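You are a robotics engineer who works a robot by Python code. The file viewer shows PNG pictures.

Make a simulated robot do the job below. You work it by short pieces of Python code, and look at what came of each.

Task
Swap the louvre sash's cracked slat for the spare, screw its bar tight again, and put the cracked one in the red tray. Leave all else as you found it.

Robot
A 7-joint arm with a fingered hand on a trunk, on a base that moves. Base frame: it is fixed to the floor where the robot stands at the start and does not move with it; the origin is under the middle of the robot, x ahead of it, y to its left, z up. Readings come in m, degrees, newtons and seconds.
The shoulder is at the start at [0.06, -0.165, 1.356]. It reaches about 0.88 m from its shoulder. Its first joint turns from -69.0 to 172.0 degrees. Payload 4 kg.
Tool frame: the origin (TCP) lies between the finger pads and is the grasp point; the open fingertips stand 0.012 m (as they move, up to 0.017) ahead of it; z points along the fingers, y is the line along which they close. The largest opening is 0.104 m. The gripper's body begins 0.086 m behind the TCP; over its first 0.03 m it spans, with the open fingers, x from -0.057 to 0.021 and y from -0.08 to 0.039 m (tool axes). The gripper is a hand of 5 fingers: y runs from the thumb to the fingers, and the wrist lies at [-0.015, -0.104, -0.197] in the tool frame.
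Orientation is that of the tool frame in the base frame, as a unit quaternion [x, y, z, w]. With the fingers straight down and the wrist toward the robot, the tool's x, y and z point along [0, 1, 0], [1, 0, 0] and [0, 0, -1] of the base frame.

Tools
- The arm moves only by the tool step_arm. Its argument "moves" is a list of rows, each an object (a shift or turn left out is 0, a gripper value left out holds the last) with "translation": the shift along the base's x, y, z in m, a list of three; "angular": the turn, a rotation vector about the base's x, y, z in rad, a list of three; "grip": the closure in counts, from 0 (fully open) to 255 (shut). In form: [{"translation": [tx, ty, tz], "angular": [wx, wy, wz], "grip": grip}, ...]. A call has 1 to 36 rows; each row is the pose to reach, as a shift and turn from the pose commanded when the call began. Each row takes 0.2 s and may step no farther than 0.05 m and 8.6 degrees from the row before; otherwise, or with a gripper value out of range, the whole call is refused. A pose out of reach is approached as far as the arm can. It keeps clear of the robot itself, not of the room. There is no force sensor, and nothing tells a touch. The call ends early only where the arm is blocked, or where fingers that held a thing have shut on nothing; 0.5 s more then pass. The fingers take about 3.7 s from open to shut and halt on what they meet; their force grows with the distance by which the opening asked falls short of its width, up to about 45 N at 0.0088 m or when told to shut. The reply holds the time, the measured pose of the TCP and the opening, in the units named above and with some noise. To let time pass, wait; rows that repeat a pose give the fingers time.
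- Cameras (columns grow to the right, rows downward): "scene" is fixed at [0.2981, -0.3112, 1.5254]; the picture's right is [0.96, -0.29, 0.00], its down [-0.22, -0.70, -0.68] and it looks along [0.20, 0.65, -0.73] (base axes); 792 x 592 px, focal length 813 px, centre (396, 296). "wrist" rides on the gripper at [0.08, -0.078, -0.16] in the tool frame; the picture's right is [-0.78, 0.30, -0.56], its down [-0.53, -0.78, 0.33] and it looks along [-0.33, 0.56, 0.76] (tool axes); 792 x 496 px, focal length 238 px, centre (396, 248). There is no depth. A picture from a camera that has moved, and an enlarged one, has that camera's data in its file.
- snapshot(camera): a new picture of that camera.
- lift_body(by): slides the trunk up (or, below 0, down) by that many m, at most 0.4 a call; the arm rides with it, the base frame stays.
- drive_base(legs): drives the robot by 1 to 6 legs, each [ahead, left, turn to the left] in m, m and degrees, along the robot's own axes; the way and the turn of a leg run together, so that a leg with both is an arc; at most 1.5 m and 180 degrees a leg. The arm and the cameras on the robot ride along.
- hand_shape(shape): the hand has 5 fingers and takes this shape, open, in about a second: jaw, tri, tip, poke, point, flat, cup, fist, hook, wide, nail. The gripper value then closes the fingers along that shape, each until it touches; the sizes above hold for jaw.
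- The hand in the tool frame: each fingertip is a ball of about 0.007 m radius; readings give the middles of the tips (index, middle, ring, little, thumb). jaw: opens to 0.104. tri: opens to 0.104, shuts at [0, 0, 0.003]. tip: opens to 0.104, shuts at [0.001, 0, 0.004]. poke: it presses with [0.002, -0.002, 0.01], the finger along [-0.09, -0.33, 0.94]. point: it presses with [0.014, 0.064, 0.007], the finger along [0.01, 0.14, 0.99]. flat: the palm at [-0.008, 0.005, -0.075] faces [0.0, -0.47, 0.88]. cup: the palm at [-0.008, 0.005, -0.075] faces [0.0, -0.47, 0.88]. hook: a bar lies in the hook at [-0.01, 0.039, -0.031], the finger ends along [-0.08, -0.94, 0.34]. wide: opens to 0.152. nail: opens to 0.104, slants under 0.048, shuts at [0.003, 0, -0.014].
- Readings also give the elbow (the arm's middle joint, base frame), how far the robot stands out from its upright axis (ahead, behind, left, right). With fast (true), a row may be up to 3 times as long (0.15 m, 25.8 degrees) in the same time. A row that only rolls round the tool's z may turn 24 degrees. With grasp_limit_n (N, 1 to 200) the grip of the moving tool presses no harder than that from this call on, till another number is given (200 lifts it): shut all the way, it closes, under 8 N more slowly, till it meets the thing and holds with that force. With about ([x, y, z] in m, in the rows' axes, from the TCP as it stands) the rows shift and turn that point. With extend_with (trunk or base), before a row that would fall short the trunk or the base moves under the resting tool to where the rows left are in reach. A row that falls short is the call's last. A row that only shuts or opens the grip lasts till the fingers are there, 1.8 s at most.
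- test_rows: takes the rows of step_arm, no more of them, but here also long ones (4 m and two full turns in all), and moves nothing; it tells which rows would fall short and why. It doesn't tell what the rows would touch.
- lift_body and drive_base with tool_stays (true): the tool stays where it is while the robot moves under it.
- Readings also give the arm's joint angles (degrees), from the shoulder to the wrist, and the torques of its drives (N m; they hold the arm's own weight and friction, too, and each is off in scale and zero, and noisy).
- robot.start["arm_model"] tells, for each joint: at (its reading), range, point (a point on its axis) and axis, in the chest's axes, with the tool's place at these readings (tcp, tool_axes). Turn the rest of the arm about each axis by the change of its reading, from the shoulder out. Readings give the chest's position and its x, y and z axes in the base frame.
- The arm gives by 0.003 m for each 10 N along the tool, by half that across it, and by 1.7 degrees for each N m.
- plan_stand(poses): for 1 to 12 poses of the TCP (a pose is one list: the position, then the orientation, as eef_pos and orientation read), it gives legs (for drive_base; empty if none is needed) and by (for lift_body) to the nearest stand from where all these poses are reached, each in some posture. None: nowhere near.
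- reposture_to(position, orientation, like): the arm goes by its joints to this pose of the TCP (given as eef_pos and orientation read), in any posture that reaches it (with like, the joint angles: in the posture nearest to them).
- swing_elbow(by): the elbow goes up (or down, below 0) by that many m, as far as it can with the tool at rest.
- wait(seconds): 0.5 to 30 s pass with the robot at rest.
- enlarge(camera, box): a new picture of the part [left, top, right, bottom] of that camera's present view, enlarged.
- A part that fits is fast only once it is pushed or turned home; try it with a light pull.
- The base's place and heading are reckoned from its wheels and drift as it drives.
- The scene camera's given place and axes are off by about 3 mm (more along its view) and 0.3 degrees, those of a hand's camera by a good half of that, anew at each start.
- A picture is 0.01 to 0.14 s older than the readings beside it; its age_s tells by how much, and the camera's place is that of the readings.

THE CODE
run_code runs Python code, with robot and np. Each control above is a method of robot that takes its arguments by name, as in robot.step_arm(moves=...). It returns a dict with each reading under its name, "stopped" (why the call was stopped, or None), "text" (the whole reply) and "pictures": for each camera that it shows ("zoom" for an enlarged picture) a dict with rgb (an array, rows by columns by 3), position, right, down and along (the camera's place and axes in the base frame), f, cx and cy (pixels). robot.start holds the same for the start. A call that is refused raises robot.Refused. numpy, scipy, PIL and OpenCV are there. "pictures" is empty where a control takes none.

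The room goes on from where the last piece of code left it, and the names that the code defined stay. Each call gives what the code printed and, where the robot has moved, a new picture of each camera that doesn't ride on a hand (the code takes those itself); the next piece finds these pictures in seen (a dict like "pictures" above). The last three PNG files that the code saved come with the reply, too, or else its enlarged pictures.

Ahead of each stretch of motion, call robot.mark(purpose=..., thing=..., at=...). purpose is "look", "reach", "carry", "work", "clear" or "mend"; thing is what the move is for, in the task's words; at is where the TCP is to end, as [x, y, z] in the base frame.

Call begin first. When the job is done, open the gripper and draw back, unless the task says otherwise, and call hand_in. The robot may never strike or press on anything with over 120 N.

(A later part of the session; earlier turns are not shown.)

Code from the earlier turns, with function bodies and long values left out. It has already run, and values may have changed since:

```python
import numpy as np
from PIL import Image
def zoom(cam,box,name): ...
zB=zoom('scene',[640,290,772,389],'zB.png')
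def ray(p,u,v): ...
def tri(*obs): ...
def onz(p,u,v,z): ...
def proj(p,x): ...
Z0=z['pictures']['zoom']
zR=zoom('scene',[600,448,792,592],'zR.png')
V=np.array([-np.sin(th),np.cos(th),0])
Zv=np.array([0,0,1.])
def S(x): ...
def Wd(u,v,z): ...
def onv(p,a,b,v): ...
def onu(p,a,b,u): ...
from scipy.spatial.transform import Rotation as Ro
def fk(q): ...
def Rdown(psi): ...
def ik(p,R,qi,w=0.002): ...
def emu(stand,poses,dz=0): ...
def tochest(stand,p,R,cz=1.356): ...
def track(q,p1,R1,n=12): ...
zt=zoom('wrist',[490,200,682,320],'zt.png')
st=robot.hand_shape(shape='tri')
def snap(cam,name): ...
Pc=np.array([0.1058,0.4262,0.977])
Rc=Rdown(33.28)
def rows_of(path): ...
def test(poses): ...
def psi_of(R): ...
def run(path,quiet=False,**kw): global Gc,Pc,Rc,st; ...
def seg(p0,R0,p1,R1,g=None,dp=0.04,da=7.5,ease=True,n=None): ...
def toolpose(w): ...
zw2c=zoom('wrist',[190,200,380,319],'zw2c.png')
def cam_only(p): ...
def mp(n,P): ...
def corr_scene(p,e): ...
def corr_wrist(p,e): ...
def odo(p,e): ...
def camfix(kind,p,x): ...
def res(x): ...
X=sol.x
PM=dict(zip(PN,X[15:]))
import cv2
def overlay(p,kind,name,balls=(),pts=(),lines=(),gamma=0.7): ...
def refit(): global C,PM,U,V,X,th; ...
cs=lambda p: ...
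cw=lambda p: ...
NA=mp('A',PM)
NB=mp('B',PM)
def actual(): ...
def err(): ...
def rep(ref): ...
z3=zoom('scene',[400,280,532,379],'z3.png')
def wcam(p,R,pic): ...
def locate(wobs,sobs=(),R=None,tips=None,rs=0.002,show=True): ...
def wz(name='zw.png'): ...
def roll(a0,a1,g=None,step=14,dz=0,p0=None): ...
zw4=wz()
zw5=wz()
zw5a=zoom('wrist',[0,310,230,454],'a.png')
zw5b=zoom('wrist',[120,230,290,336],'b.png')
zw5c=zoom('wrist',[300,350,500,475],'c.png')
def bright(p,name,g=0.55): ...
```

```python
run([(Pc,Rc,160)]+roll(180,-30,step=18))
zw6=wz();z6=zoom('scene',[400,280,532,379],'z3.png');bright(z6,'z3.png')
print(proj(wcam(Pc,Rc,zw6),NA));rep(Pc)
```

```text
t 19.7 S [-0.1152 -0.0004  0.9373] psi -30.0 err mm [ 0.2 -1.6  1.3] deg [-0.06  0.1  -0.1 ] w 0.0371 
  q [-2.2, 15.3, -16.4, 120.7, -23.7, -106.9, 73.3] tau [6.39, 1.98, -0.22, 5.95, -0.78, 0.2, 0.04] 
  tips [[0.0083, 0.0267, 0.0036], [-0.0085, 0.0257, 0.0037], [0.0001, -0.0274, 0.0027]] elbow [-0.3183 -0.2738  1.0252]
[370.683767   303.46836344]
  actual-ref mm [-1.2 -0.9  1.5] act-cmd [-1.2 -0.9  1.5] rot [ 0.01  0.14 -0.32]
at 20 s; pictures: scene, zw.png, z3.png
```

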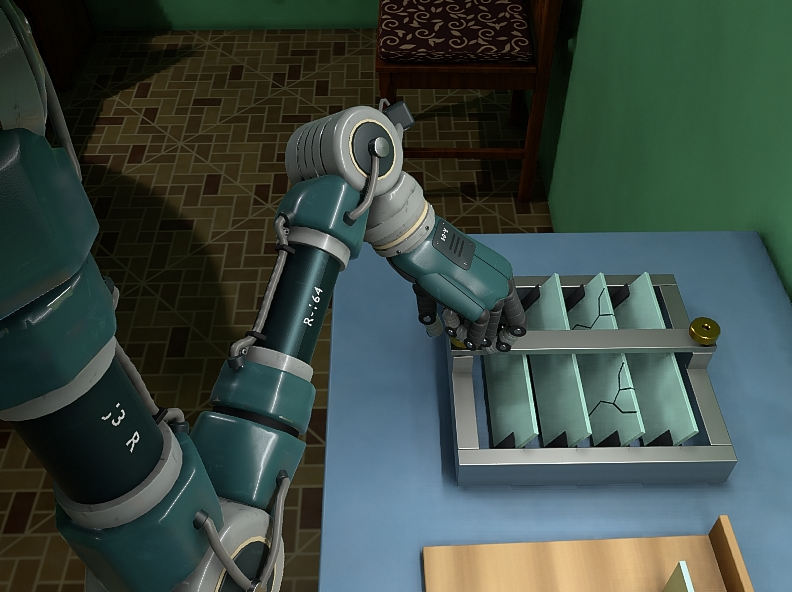

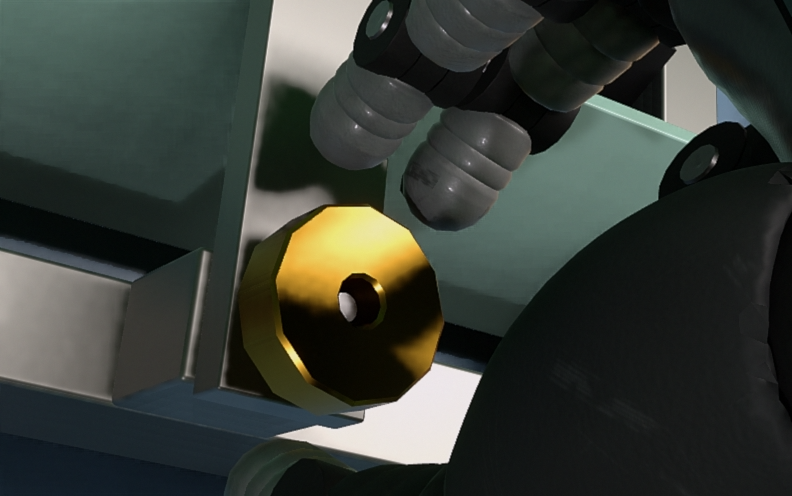

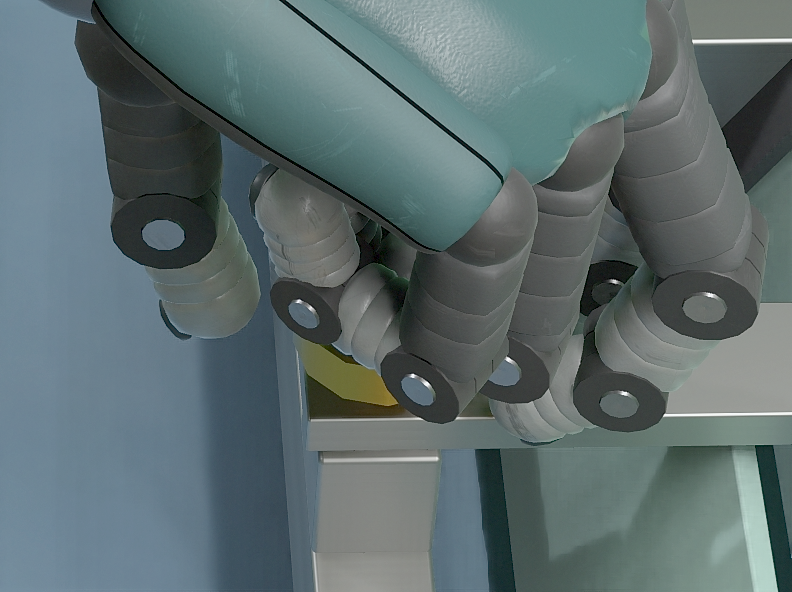

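```python
def lowedge(p,cols,rows):
    im=cv2.GaussianBlur(p['rgb'].astype('float32'),(0,0),1);y=im[...,0]+im[...,1]-2*im[...,2];out=[]
    for c_ in cols:
        s=y[rows[0]:rows[1],c_-2:c_+3].mean(1);d=-np.gradient(s);k=int(np.argmax(d[3:-3]))+3;w=np.clip(d[k-3:k+4],0,None)
        out.append(rows[0]+k+(w@np.arange(-3,4))/w.sum())
    return np.round(out,1)
cols=[320,335,350,365,378]
print(lowedge(z3,cols,(360,414)),lowedge(z6,cols,(360,414)))
PA0=Pc-Zv*0.0005
def stroke(a0,a1,dz,lim=20,back=True,step=18,dzb=0):
    run([(Pc,Rc,255)]+roll(a0,a1,step=step,dz=dz),grasp_limit_n=lim,quiet=True)
    w=wz();print('end',st['t'],st['gripper_width'],st['joint torques'],[st['fingertips'][k] for k in(0,1,4)])
    if back:run([(Pc,Rc,160)]+roll(a1,a0,step=20,dz=dzb),quiet=True)
    return w
def sheet(ims,name,crop=None,cols=3,g=0.7):
    a=[(i['rgb'] if isinstance(i,dict) else i) for i in ims]
    if crop:a=[i[crop[1]:crop[3],crop[0]:crop[2]] for i in a]
    while len(a)%cols:a.append(a[0]*0)
    im=np.vstack([np.hstack(a[i:i+cols]) for i in range(0,len(a),cols)])
    Image.fromarray(np.clip((im/255.)**g*255,0,255).astype('uint8')).save(name)
WS=[zw5];SS=[z3,z6]
for i in range(2):
    WS.append(stroke(-30,180,0.0008));SS.append(zoom('scene',[400,280,532,379],'z3.png'));print(lowedge(SS[-1],cols,(360,414)),st['joint angles'])
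sheet(WS,'a.png',(200,180,480,430));sheet(SS,'b.png',(270,310,450,450),cols=4);wz();
```

```text
[384.8 395.7 401.2 404.  406.4] [382.7 392.8 399.  401.7 403.9]
end 23.9 0.0169 [11.31, 6.68, 3.25, 3.98, 1.24, -1.28, 0.19] [[0.0089, 0.0152, 0.0035], [-0.0088, 0.0159, 0.0036], [0.0, -0.0173, 0.003]]
[380.2 390.2 396.8 399.2 401.4] [-3.2, 11.8, -13.7, 120.8, -26.5, -105.2, 69.4]
end 32.1 0.0173 [10.43, 6.34, 2.48, 3.71, 1.13, -1.27, 0.24] [[0.0084, 0.0162, 0.004], [-0.0098, 0.0148, 0.0035], [0.0003, -0.0176, 0.0036]]
[377.7 388.7 394.1 397.  399.9] [-3.3, 11.4, -13.3, 121.0, -26.6, -105.1, 69.0]
at 36 s; pictures: scene, a.png, b.png, zw.png
```

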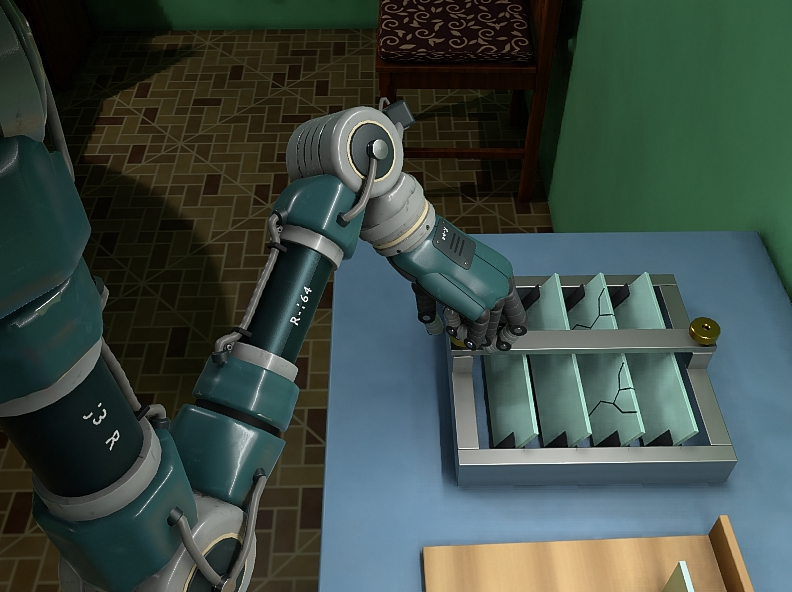

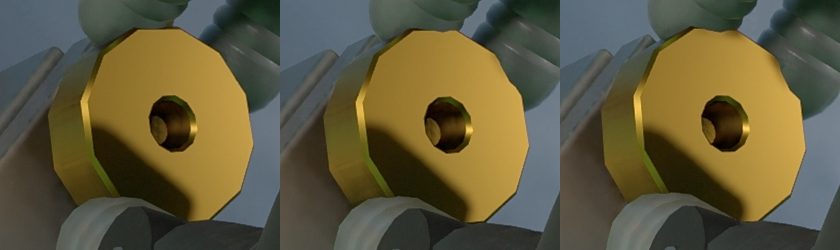

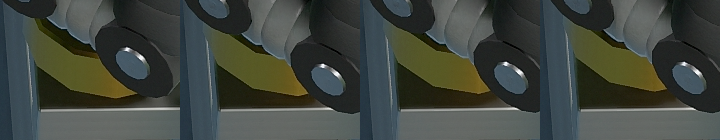

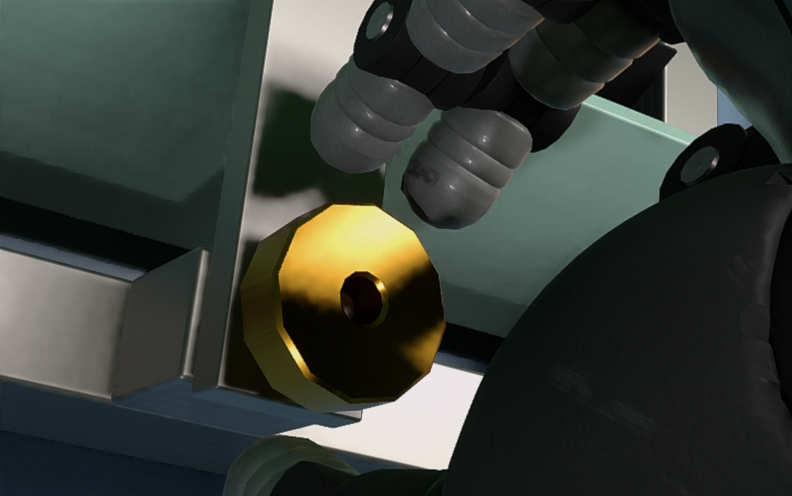

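```python
base=lowedge(z3,cols,(360,414));prev=np.median(base-lowedge(SS[-1],cols,(360,414)));nA=3
for i in range(4):
    WS.append(stroke(-30,180,0.0007,dzb=-0.0002));nA+=1
    SS.append(zoom('scene',[400,280,532,379],'z3.png'));e=base-lowedge(SS[-1],cols,(int(367-prev),414));cur=np.median(e);print(nA,e,'rise mm %.2f'%(cur/4.0))
    if not 1.5<cur-prev<3.2:prev=cur;break
    prev=cur
sheet(WS[3:],'a.png',(200,180,480,430),cols=4);sheet(SS[4:],'b.png',(270,310,450,450),cols=4);wz();
```

```text
end 40.7 0.0182 [11.37, 7.74, 3.88, 2.94, 0.37, -1.02, 0.17] [[0.0091, 0.014, 0.0042], [-0.01, 0.0146, 0.0043], [-0.0001, -0.0191, 0.0031]]
4 [9.6 9.6 9.5 9.1 9. ] rise mm 2.38
end 49.4 0.0199 [12.58, 7.19, 3.64, 3.12, 0.48, -1.01, 0.14] [[0.009, 0.0153, 0.0041], [-0.0092, 0.0162, 0.0028], [0.0, -0.0193, 0.0033]]
5 [11.9 12.4 11.8 11.6 11.5] rise mm 2.95
end 58.2 0.0187 [11.5, 7.75, 3.97, 3.58, 0.53, -1.05, 0.17] [[0.0092, 0.0154, 0.004], [-0.008, 0.0148, 0.0037], [0.0001, -0.0188, 0.0019]]
6 [14.2 14.8 13.7 14.  14.1] rise mm 3.52
end 66.6 0.0176 [11.83, 6.77, 3.71, 2.89, 0.31, -0.76, 0.16] [[0.0101, 0.0153, 0.0037], [-0.0091, 0.0141, 0.0047], [-0.0003, -0.0193, 0.0036]]
7 [15.1 15.9 14.  14.3 14.6] rise mm 3.65
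at 71 s; pictures: scene, a.png, b.png, zw.png
```

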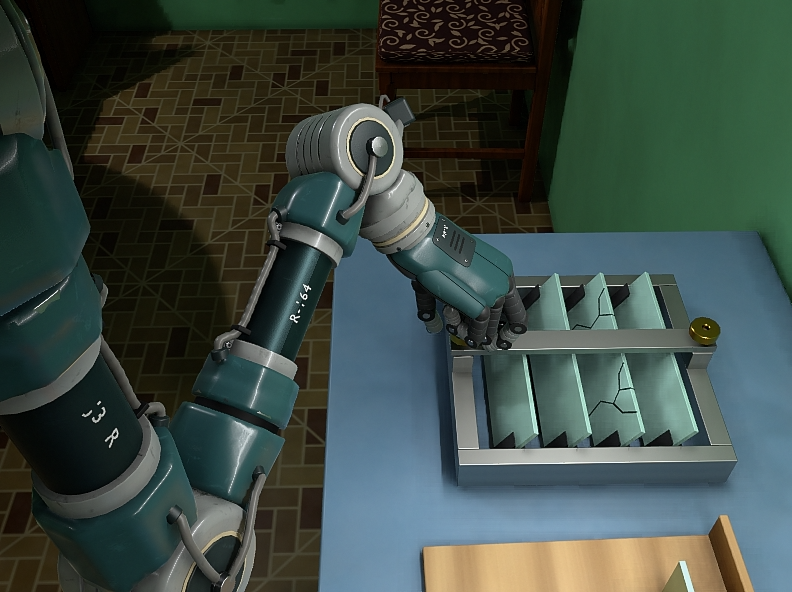

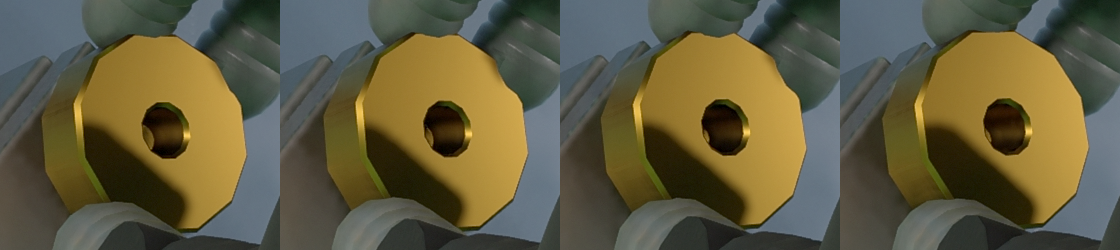

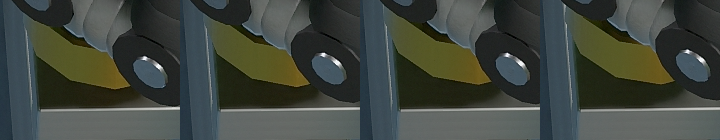

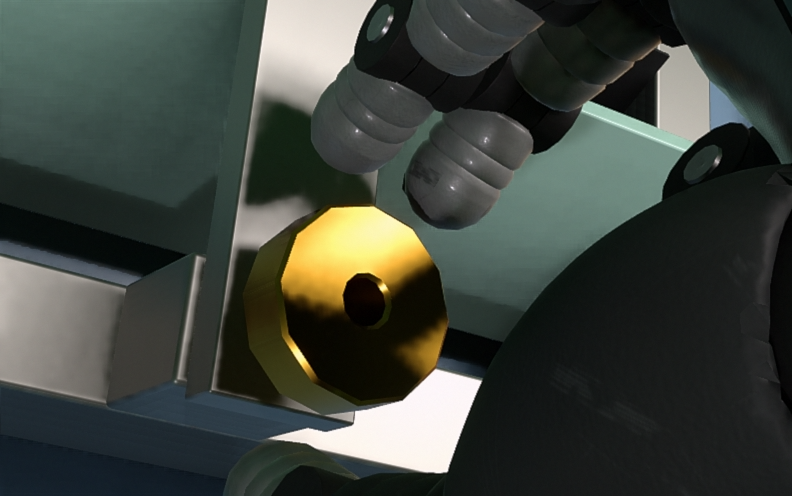

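```python
robot.mark(purpose='carry',thing="near thumb nut, to the table",at=Wd(-.19,.06,.864).tolist())
PAfree=Pc.copy()
run([(Pc,Rc,255),(Pc+Zv*.0015,Rc,None),(Pc+Zv*.003,Rc,None)],grasp_limit_n=12)
z7=zoom('scene',[400,280,532,379],'z3.png');bright(z7,'z3.png');print((base-lowedge(z7,cols,(345,410)))/4);wz();
```

```text
t 72.9 S [-0.1152 -0.0004  0.9439] psi -30.0 err mm [ 1.1 -0.9 -0.5] deg [-0.06  0.1   0.  ] w 0.0201 
  q [-2.8, 12.0, -13.9, 121.6, -26.4, -106.3, 69.0] tau [5.87, 0.79, -0.85, 6.54, -0.62, 0.07, 0.05] 
  tips [[0.009, 0.0166, 0.0041], [-0.0089, 0.016, 0.0036], [0.0001, -0.0194, 0.003]] elbow [-0.3371 -0.2627  1.0227]
[5.725 5.975 6.    6.125 6.2  ]
at 73 s; pictures: scene, z3.png, zw.png
```

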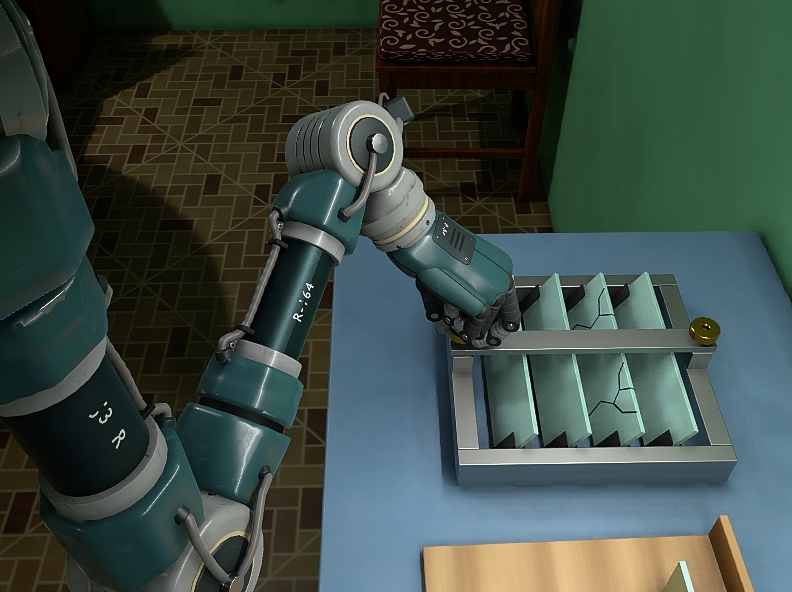

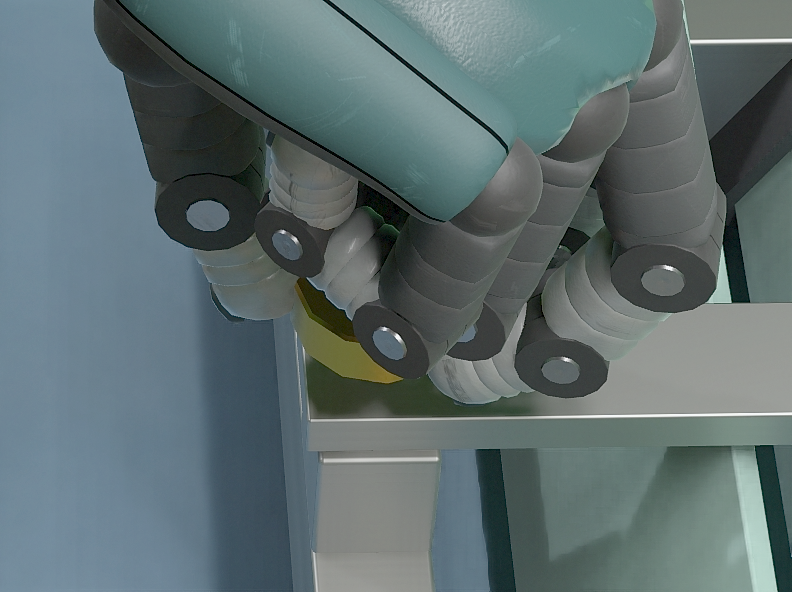

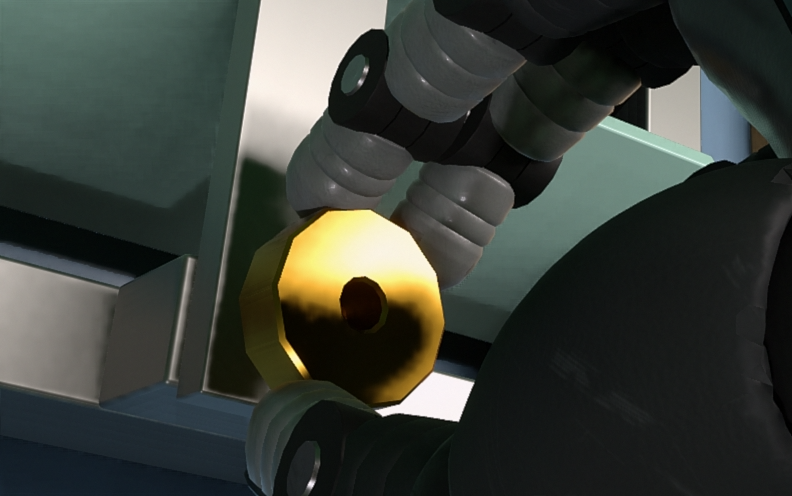

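```python
print(S(onv(cs(zR),500,142,-PM['hv'])),S(onv(cs(zR),100,148,-PM['hv'])),S(onv(cs(Z0),120,549,-PM['hv'])),S(onu(cw(zw2c),151,461,-PM['hu'])))
from scipy.interpolate import splprep,splev
def flow(ways,R1=None,g=None,dp=0.035,da=7.0,rad=0.03,r_from=0.0,r_to=1.0,nmin=4):
    # smooth path from the commanded pose through via points, corners rounded, gentle start and stop
    R1=Rc if R1 is None else R1;P=[Pc]+[np.array(w,float) for w in ways];pts=[P[0]]
    for a,b,c_ in zip(P[:-2],P[1:-1],P[2:]):
        la,lc=np.linalg.norm(a-b),np.linalg.norm(c_-b);p_=b+(a-b)*min(.5,rad/la);q_=b+(c_-b)*min(.5,rad/lc)
        pts+=[(1-t)**2*p_+2*t*(1-t)*b+t*t*q_ for t in np.linspace(0,1,12)]
    pts=np.array(pts+[P[-1]]);s=np.r_[0,np.cumsum(np.linalg.norm(np.diff(pts,axis=0),axis=1)+1e-9)];L=s[-1]
    rv=Ro.from_matrix(R1@Rc.T).as_rotvec()
    for n in range(nmin,200):
        t=np.arange(1,n+1)/n;vv=np.minimum(1,np.minimum((np.arange(n)+.5)/3.0,((n-np.arange(n)-.4)/4.0)**1.4));f=np.cumsum(vv)/vv.sum()
        fr=np.clip((f-r_from)/(r_to-r_from),0,1)
        if np.diff(np.r_[0,f]).max()*L<=dp and np.diff(np.r_[0,fr]).max()*np.degrees(np.linalg.norm(rv))<=da:break
    return [(np.array([np.interp(x*L,s,pts[:,k]) for k in range(3)]),Ro.from_rotvec(rv*y).as_matrix()@Rc,g) for x,y in zip(f,fr)]
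ZT=0.8495
LA=Wd(-.185,.05,ZT+.0135)
path=flow([Pc+Zv*.025,np.r_[LA[:2],Pc[2]+.02],LA+Zv*.006],Rdown(15),r_from=.08,r_to=.85,dp=.025)
print(len(path),test([(p,R) for p,R,g in path]))
```

```text
[ 0.1209 -0.117   0.8532] [ 0.03   -0.117   0.8532] [-0.1118 -0.117   0.8545] [-0.1249  0.1     0.8486]
13 every row is in reach
at 73 s; pictures: scene
```

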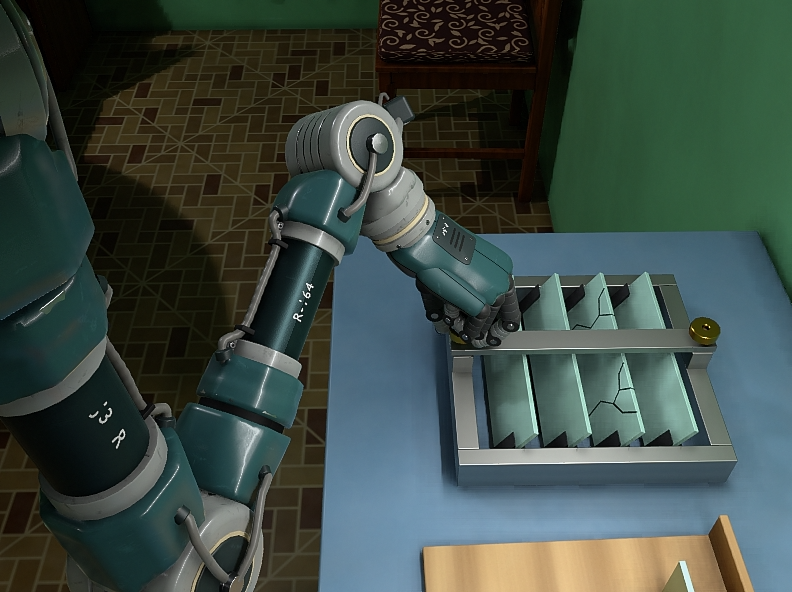

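```python
zT1=zoom('scene',[700,200,792,269],'a.png');zT2=zoom('scene',[300,200,392,269],'b.png')
run(path)
W8=snap('wrist','w.png');a,b=proj(cw(W8),Wd(-.248,.228,.851));zT3=zoom('wrist',[int(a-50),int(b-31),int(a+50),int(b+31)],'c.png')
zSA=zoom('scene',[420,290,552,389],'zSA.png')
sheet([zT1['rgb'][:496],zT2['rgb'][:496],zT3['rgb'],W8['rgb']],'a.png',cols=2)
import os
for f_ in ['b.png','c.png','w.png']:os.remove(f_)
z8=zoom('scene',[330,300,462,399],'z3.png')
```

```text
t 76.1 S [-0.185  0.05   0.869] psi 15.0 err mm [ 0.  -2.1  0. ] deg [-0.09  0.07 -0.05] w 0.019 
  q [-9.8, 22.8, -26.8, 118.1, -13.9, -75.4, 53.8] tau [4.71, 1.87, 0.47, 6.87, -0.6, 0.63, 0.09] 
  tips [[0.009, 0.0166, 0.0041], [-0.0085, 0.0152, 0.0043], [0.001, -0.0192, 0.003]] elbow [-0.3192 -0.331   1.0415]
at 76 s; pictures: scene, zSA.png, a.png, z3.png
```

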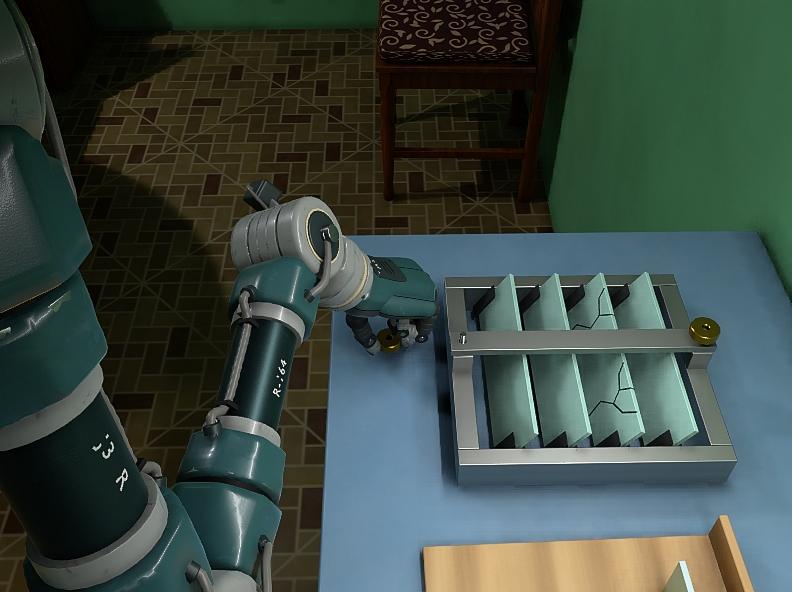

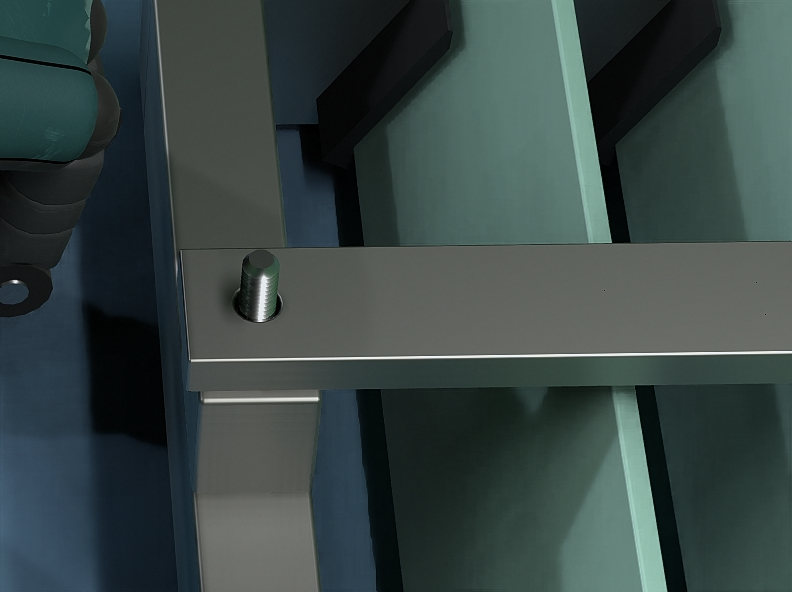

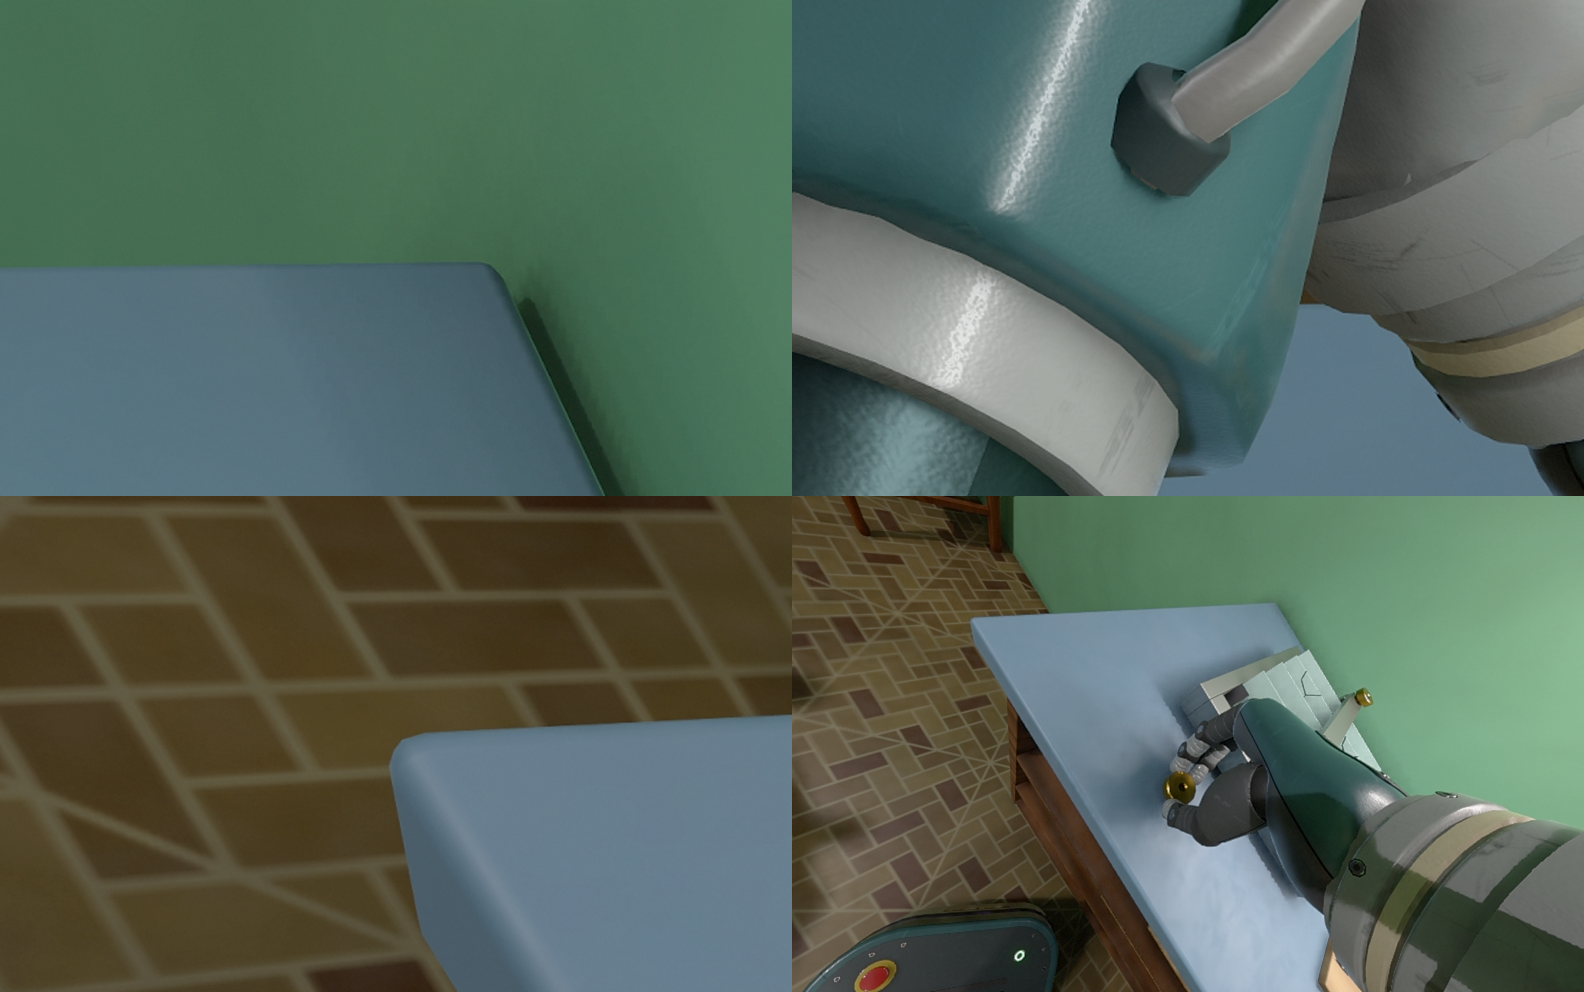

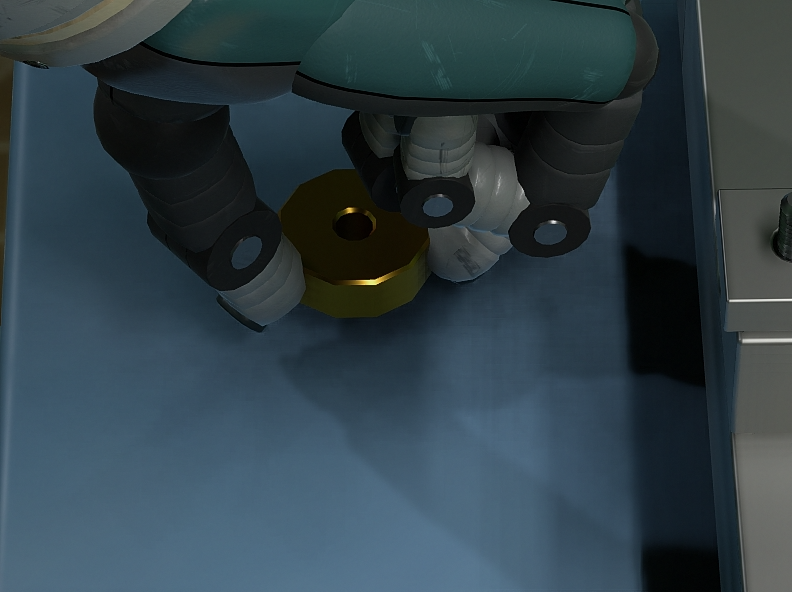

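```python
def vz(r1,r2):
    (o1,d1),(o2,d2)=r1,r2;M=np.array([V,Zv]);t=np.linalg.solve(np.c_[M@d1,-M@d2],M@(o2-o1));return S(o1+d1*t[0])
print(vz(ray(cs(zT2),520,304),ray(wcam(Pc,Rc,zT3),700,223)),vz(ray(cs(zT2),520,304),ray(cw(zT3),700,223)))
zw8=wz()
print(S(onv(cs(z8),355,224,.05)),S(onv(cs(zSA),261,260,0)),S(onz(cs(zSA),258,304,PM['zb'])))
```

```text
[-0.22    0.2303  0.8498] [-0.2199  0.229   0.851 ]
[-0.1865  0.05    0.8705] [-0.1156 -0.      0.9347] [-0.1155 -0.0002  0.9239]
at 76 s; pictures: zw.png
```

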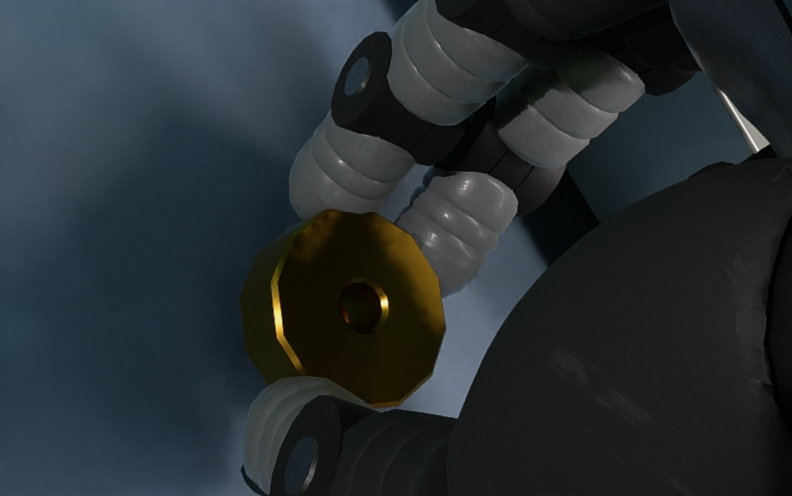

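```python
ZT=0.8512
for a,b in [(417,292),(372,285),(457,279),(372,160),(332,168),(484,252)]:
    d=onz(cs(zB),a,b,PM['zn']-.0007)-NB;print(round((np.degrees(np.arctan2(d[1],d[0]))+15)%30,1),end=' ')
LA=Pc-Zv*.0043
run([(Pc-Zv*.003,Rc,None),(LA,Rc,None),(LA,Rc,155)])
z9=zoom('scene',[330,300,462,399],'z3.png');zw9=wz()
gB=NB+Zv*(-0.0022)
print(test([(LA+Zv*.1,Rc),(gB+Zv*.03,Rdown(-80))]+[(gB,Rdown(a)) for a in (-80,-90,-100,-45,0,45,90,100,110,120)]))
```

```text
28.0 29.6 29.7 0.1 29.3 4.5 t 77.9 S [-0.185   0.05    0.8647] psi 15.0 err mm [-0.6 -1.5 -0.2] deg [-0.09  0.07 -0.05] w 0.0402 
  q [-9.9, 22.7, -26.9, 117.3, -14.1, -74.6, 54.0] tau [4.24, 2.54, 0.31, 6.96, -0.64, 0.49, 0.09] 
  tips [[0.0093, 0.0281, 0.0044], [-0.0074, 0.028, 0.0031], [0.0004, -0.0285, 0.0033]] elbow [-0.3192 -0.331   1.0415]
every row is in reach
at 78 s; pictures: scene, z3.png, zw.png
```

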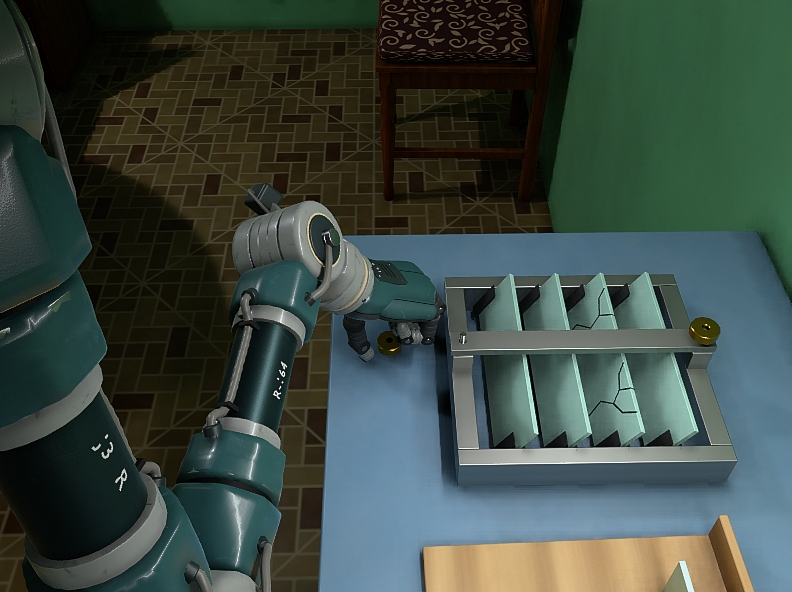

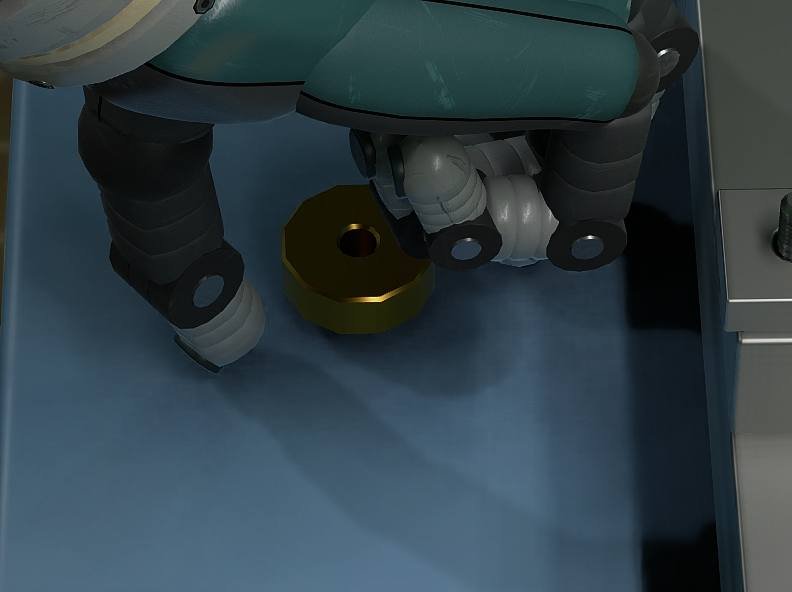

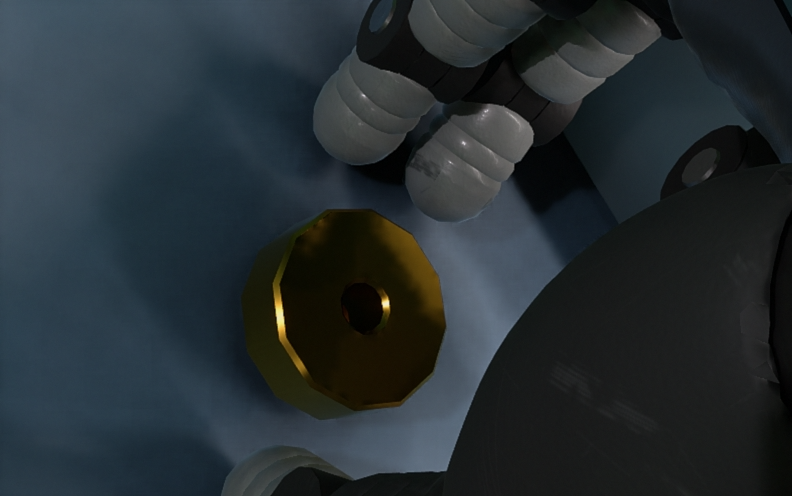

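```python
NAt=onz(cs(z9),359,241,ZT+.0153);print(S(NAt),S(LA))
robot.mark(purpose='reach',thing="far thumb nut of the sash's bar",at=gB.tolist())
path=flow([np.r_[Pc[:2],.985],gB+Zv*.05,gB+Zv*.02],Rdown(-90),r_from=.15,r_to=.95,dp=.04,da=8,rad=.04)
run(path)
zw10=wz();W10=snap('wrist','w.png');z10=zoom('scene',[650,280,782,379],'z3.png')
print(proj(wcam(Pc,Rc,zw10),NB),proj(cw(zw10),NB))
```

```text
[-0.1859  0.0495  0.8665] [-0.185   0.05    0.8647]
t 82.5 S [ 0.1154 -0.      0.957 ] psi -90.0 err mm [ 2.3 -0.6 -0.7] deg [0.23 0.11 0.23] w 0.0403 
  q [40.6, 8.7, 11.0, 59.7, -37.8, -110.1, 98.6] tau [16.52, 3.42, -2.03, 6.72, -0.69, -0.01, 0.11] 
  tips [[0.0093, 0.0281, 0.0044], [-0.0074, 0.028, 0.0031], [0.0004, -0.0285, 0.0033]] elbow [-0.1904 -0.0834  1.1145]
[299.26317857 329.37706762] [306.02669664 342.95097055]
at 83 s; pictures: scene, zw.png, w.png, z3.png
```

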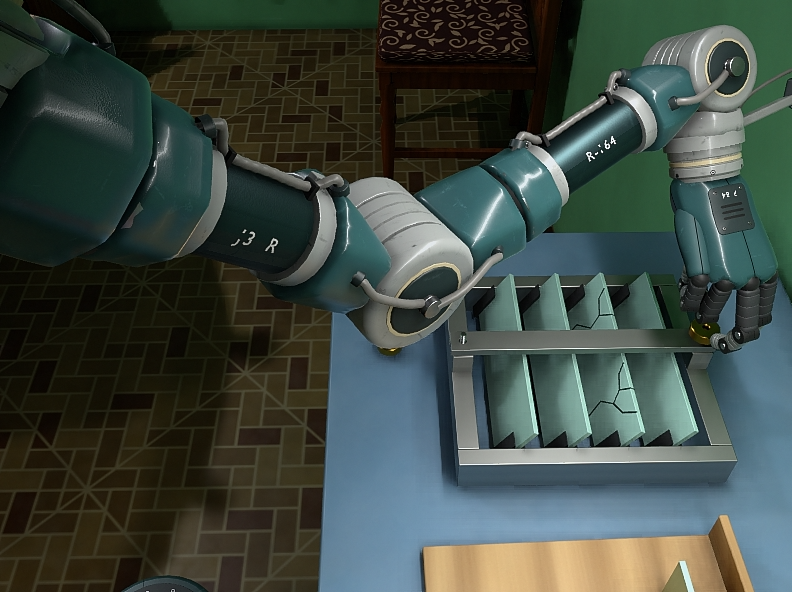

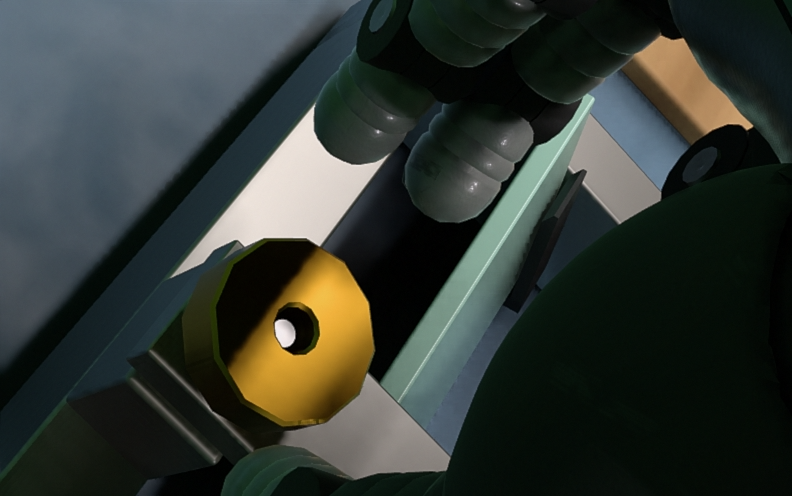

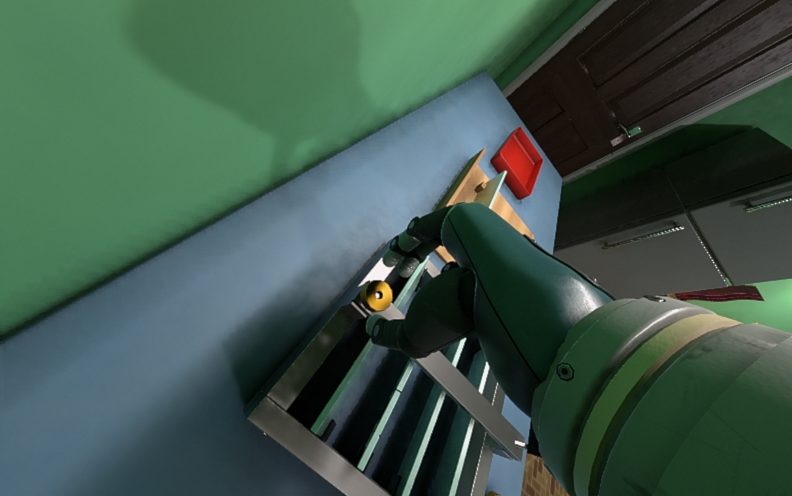

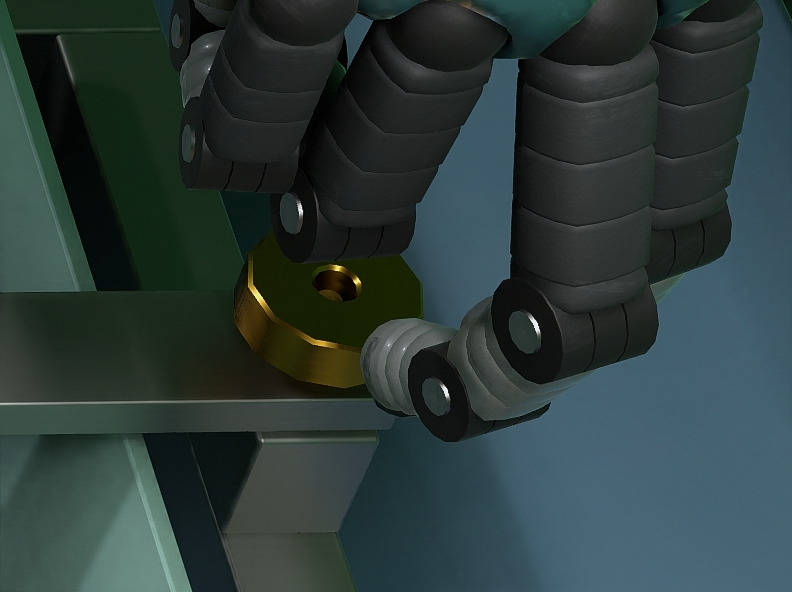

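```python
zTr=zoom('wrist',[440,120,572,203],'a.png');zRk=zoom('wrist',[430,160,562,243],'b.png');zSt=zoom('wrist',[440,400,572,483],'c.png')
P10,R10=Pc.copy(),Rc.copy()
print(proj(wcam(Pc,Rc,zSt),Wd(-PM['nu'],0,.9343)),proj(cs(z10),Pc+Rc@st['fingertips'][1]))
```

```text
[523.35442477 276.29008016] [416.73721077 362.80909109]
at 83 s; pictures: a.png, b.png, c.png
```

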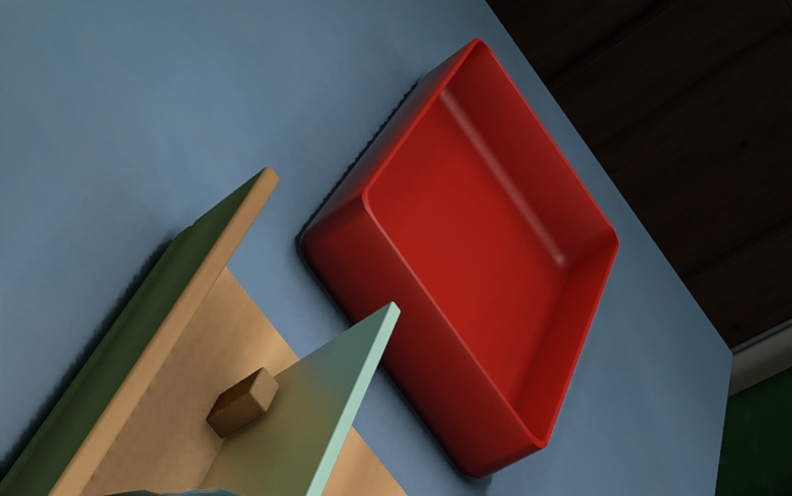

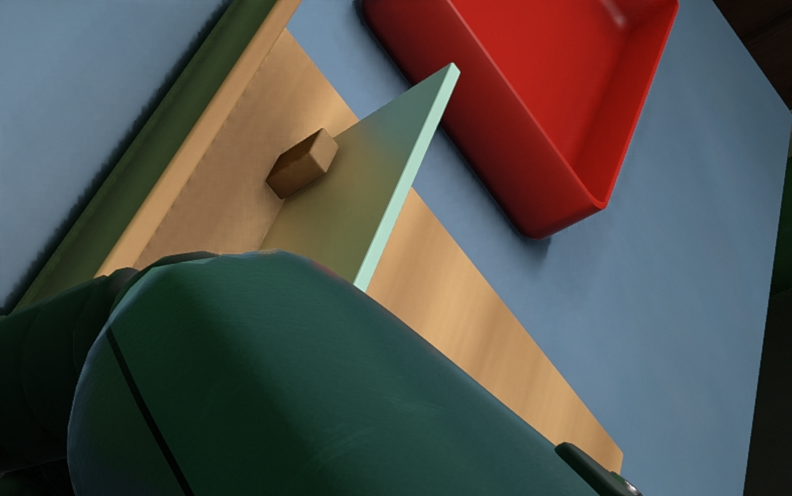

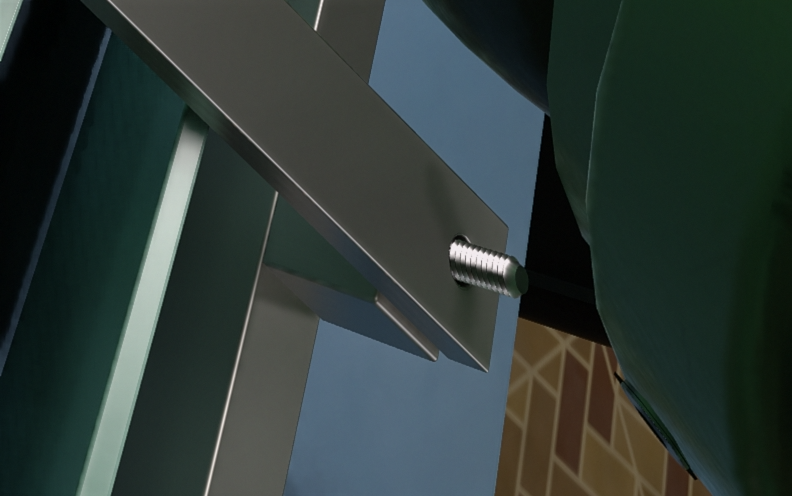

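```python
p10,r10=locate([(zw10,297.5,328,NB),(zSt,488,372,mp(('b',-1,1),PM)),(zSt,508,227,mp(('b',-1,-1),PM)),(zw10,594,99,mp(('s',4,-1),PM))],[(z10,403,364,1)])
print('nut in tool',r10.T@(NB-p10))
w=lambda pic:wcam(p10,r10,pic)
print('studA top',S(tri((w(zSt),520,280),(cs(zSA),261,260))[0]))
q=w(zTr)
b1=onz(q,299,243,ZT);b2=onz(q,470,481,ZT);b3=onz(q,421,79,ZT);print('tray foot',S(b1),S(b2),S(b3))
h=onv(q,365,197,S(b1)[1]);print(S(h))
print('rim',[S(onz(q,a,b,h[2])) for a,b in [(361,197),(478,35),(622,241),(543,452)]])
print('spare far corner',[S(onz(cs(zR),a,b,.9212)) for a,b in [(330,465),(353,464),(364,591),(390,591)]])
print('spare',S(tri((cs(zR),330,464),(camfix('w0',zt,X),192,94))[0]))
print('spare near',[S(onz(q,a,b,.9212)) for a,b in [(394,302),(400,310),(307,495),(320,495)]], S(onu(q,224,440,.0425)))
print('peg',S(onz(q,223,438,.8612)),S(onz(q,206,419,.8612)),S(onu(q,266,412,.0435)),S(onu(q,279,387,.0435)))
```

```text
loc act-cmd mm [-0.5 -0.  -0.1] rot [0.04 0.17 0.12] sd [0.2 0.2 0.3] res [-0.8 -0.5  0.6 -0.2  0.3  0.2 -0.6 -1.3  3.6  0.1]
nut in tool [ 0.00057641 -0.0000212   0.01765638]
studA top [-0.1156  0.0001  0.9346]
tray foot [ 0.0592 -0.5661  0.8512] [-0.076  -0.5576  0.8512] [ 0.0506 -0.8287  0.8512]
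[ 0.0588 -0.5661  0.884 ]
rim [array([ 0.0605, -0.5625,  0.884 ]), array([ 0.0505, -0.8333,  0.884 ]), array([-0.0917, -0.8306,  0.884 ]), array([-0.0785, -0.5554,  0.884 ])]
spare far corner [array([ 0.0379, -0.2237,  0.9212]), array([ 0.0423, -0.2236,  0.9212]), array([ 0.0381, -0.2481,  0.9212]), array([ 0.0429, -0.2481,  0.9212])]
spare [ 0.0388 -0.2225  0.9205]
spare near [array([ 0.0468, -0.4243,  0.9212]), array([ 0.0431, -0.4244,  0.9212]), array([ 0.0441, -0.2905,  0.9212]), array([ 0.0401, -0.2966,  0.9212])] [ 0.0425 -0.4012  0.8533]
peg [ 0.0471 -0.3867  0.8612] [ 0.0568 -0.3856  0.8612] [ 0.0435 -0.4     0.8732] [ 0.0435 -0.4217  0.8723]
at 83 s; pictures: none, as the robot has not moved
```

```python
t=Pc+Rc@np.array([0.0003,0,0.0198])
run([(t+Zv*.013,Rc,None),(t+Zv*.006,Rc,None),(t+Zv*.002,Rc,None),(t,Rc,165),(t,Rc,255)],grasp_limit_n=28)
PB0=Pc.copy();zwB0=wz('a.png');zB0=zoom('scene',[650,280,782,379],'z3.png')
robot.mark(purpose='work',thing="unscrew the far thumb nut",at=Pc.tolist())
run(roll(-90,110,step=15,dz=0.0005));zwB1=wz('b.png');zBs=snap('scene','c.png')
run([(Pc,Rc,160)]+roll(110,-90,step=20))
zwB2=wz('b.png');zB1=zoom('scene',[650,280,782,379],'z3.png')
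sheet([zwB0,zwB1,zwB2],'a.png',(180,100,560,496));sheet([zB0,zB1],'b.png',cols=2);Image.fromarray(zBs['rgb']).save('c.png')
colsB=[250,262,275,290,305];print(lowedge(z10,colsB,(315,395)),lowedge(zB1,colsB,(315,395)))
```

```text
t 85.1 S [0.1157 0.0001 0.9372] psi -90.0 err mm [ 0.4 -1.6 -1.4] deg [0.11 0.   0.23] w 0.0169 
  q [40.0, 8.4, 11.5, 57.2, -37.5, -107.5, 100.5] tau [17.19, 3.86, -2.22, 6.25, -0.74, -0.11, 0.1] 
  tips [[0.0095, 0.0163, 0.0037], [-0.0087, 0.015, 0.0036], [-0.0002, -0.0177, 0.0025]] elbow [-0.1917 -0.0855  1.1106]
t 88.7 S [0.1157 0.0001 0.9377] psi 110.0 err mm [ 0.  -1.  -1.5] deg [0.45 0.08 0.28] w 0.0162 
  q [41.8, 39.8, -14.8, 43.0, 76.2, -90.9, -97.5] tau [16.48, 6.61, 1.78, 5.76, 1.61, -0.52, 0.19] 
  tips [[0.0083, 0.016, 0.0039], [-0.011, 0.0151, 0.0033], [-0.001, -0.0184, 0.0032]] elbow [-0.1014 -0.2224  1.1715]
t 92.9 S [0.1157 0.0001 0.9377] psi -90.0 err mm [ 1.1 -1.8 -1.3] deg [ 0.11  0.23 -0.11] w 0.0392 
  q [40.2, 8.9, 10.5, 56.8, -36.5, -108.1, 101.2] tau [16.48, 3.52, -2.17, 6.26, -0.72, -0.03, 0.12] 
  tips [[0.0081, 0.026, 0.0042], [-0.0081, 0.0258, 0.0042], [0.0007, -0.0281, 0.003]] elbow [-0.192  -0.0875  1.1134]
[344.2 359.1 366.4 375.1 340.3] [319.5 355.5 364.8 372.5 377.4]
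at 93 s; pictures: scene, a.png, b.png, c.png
```

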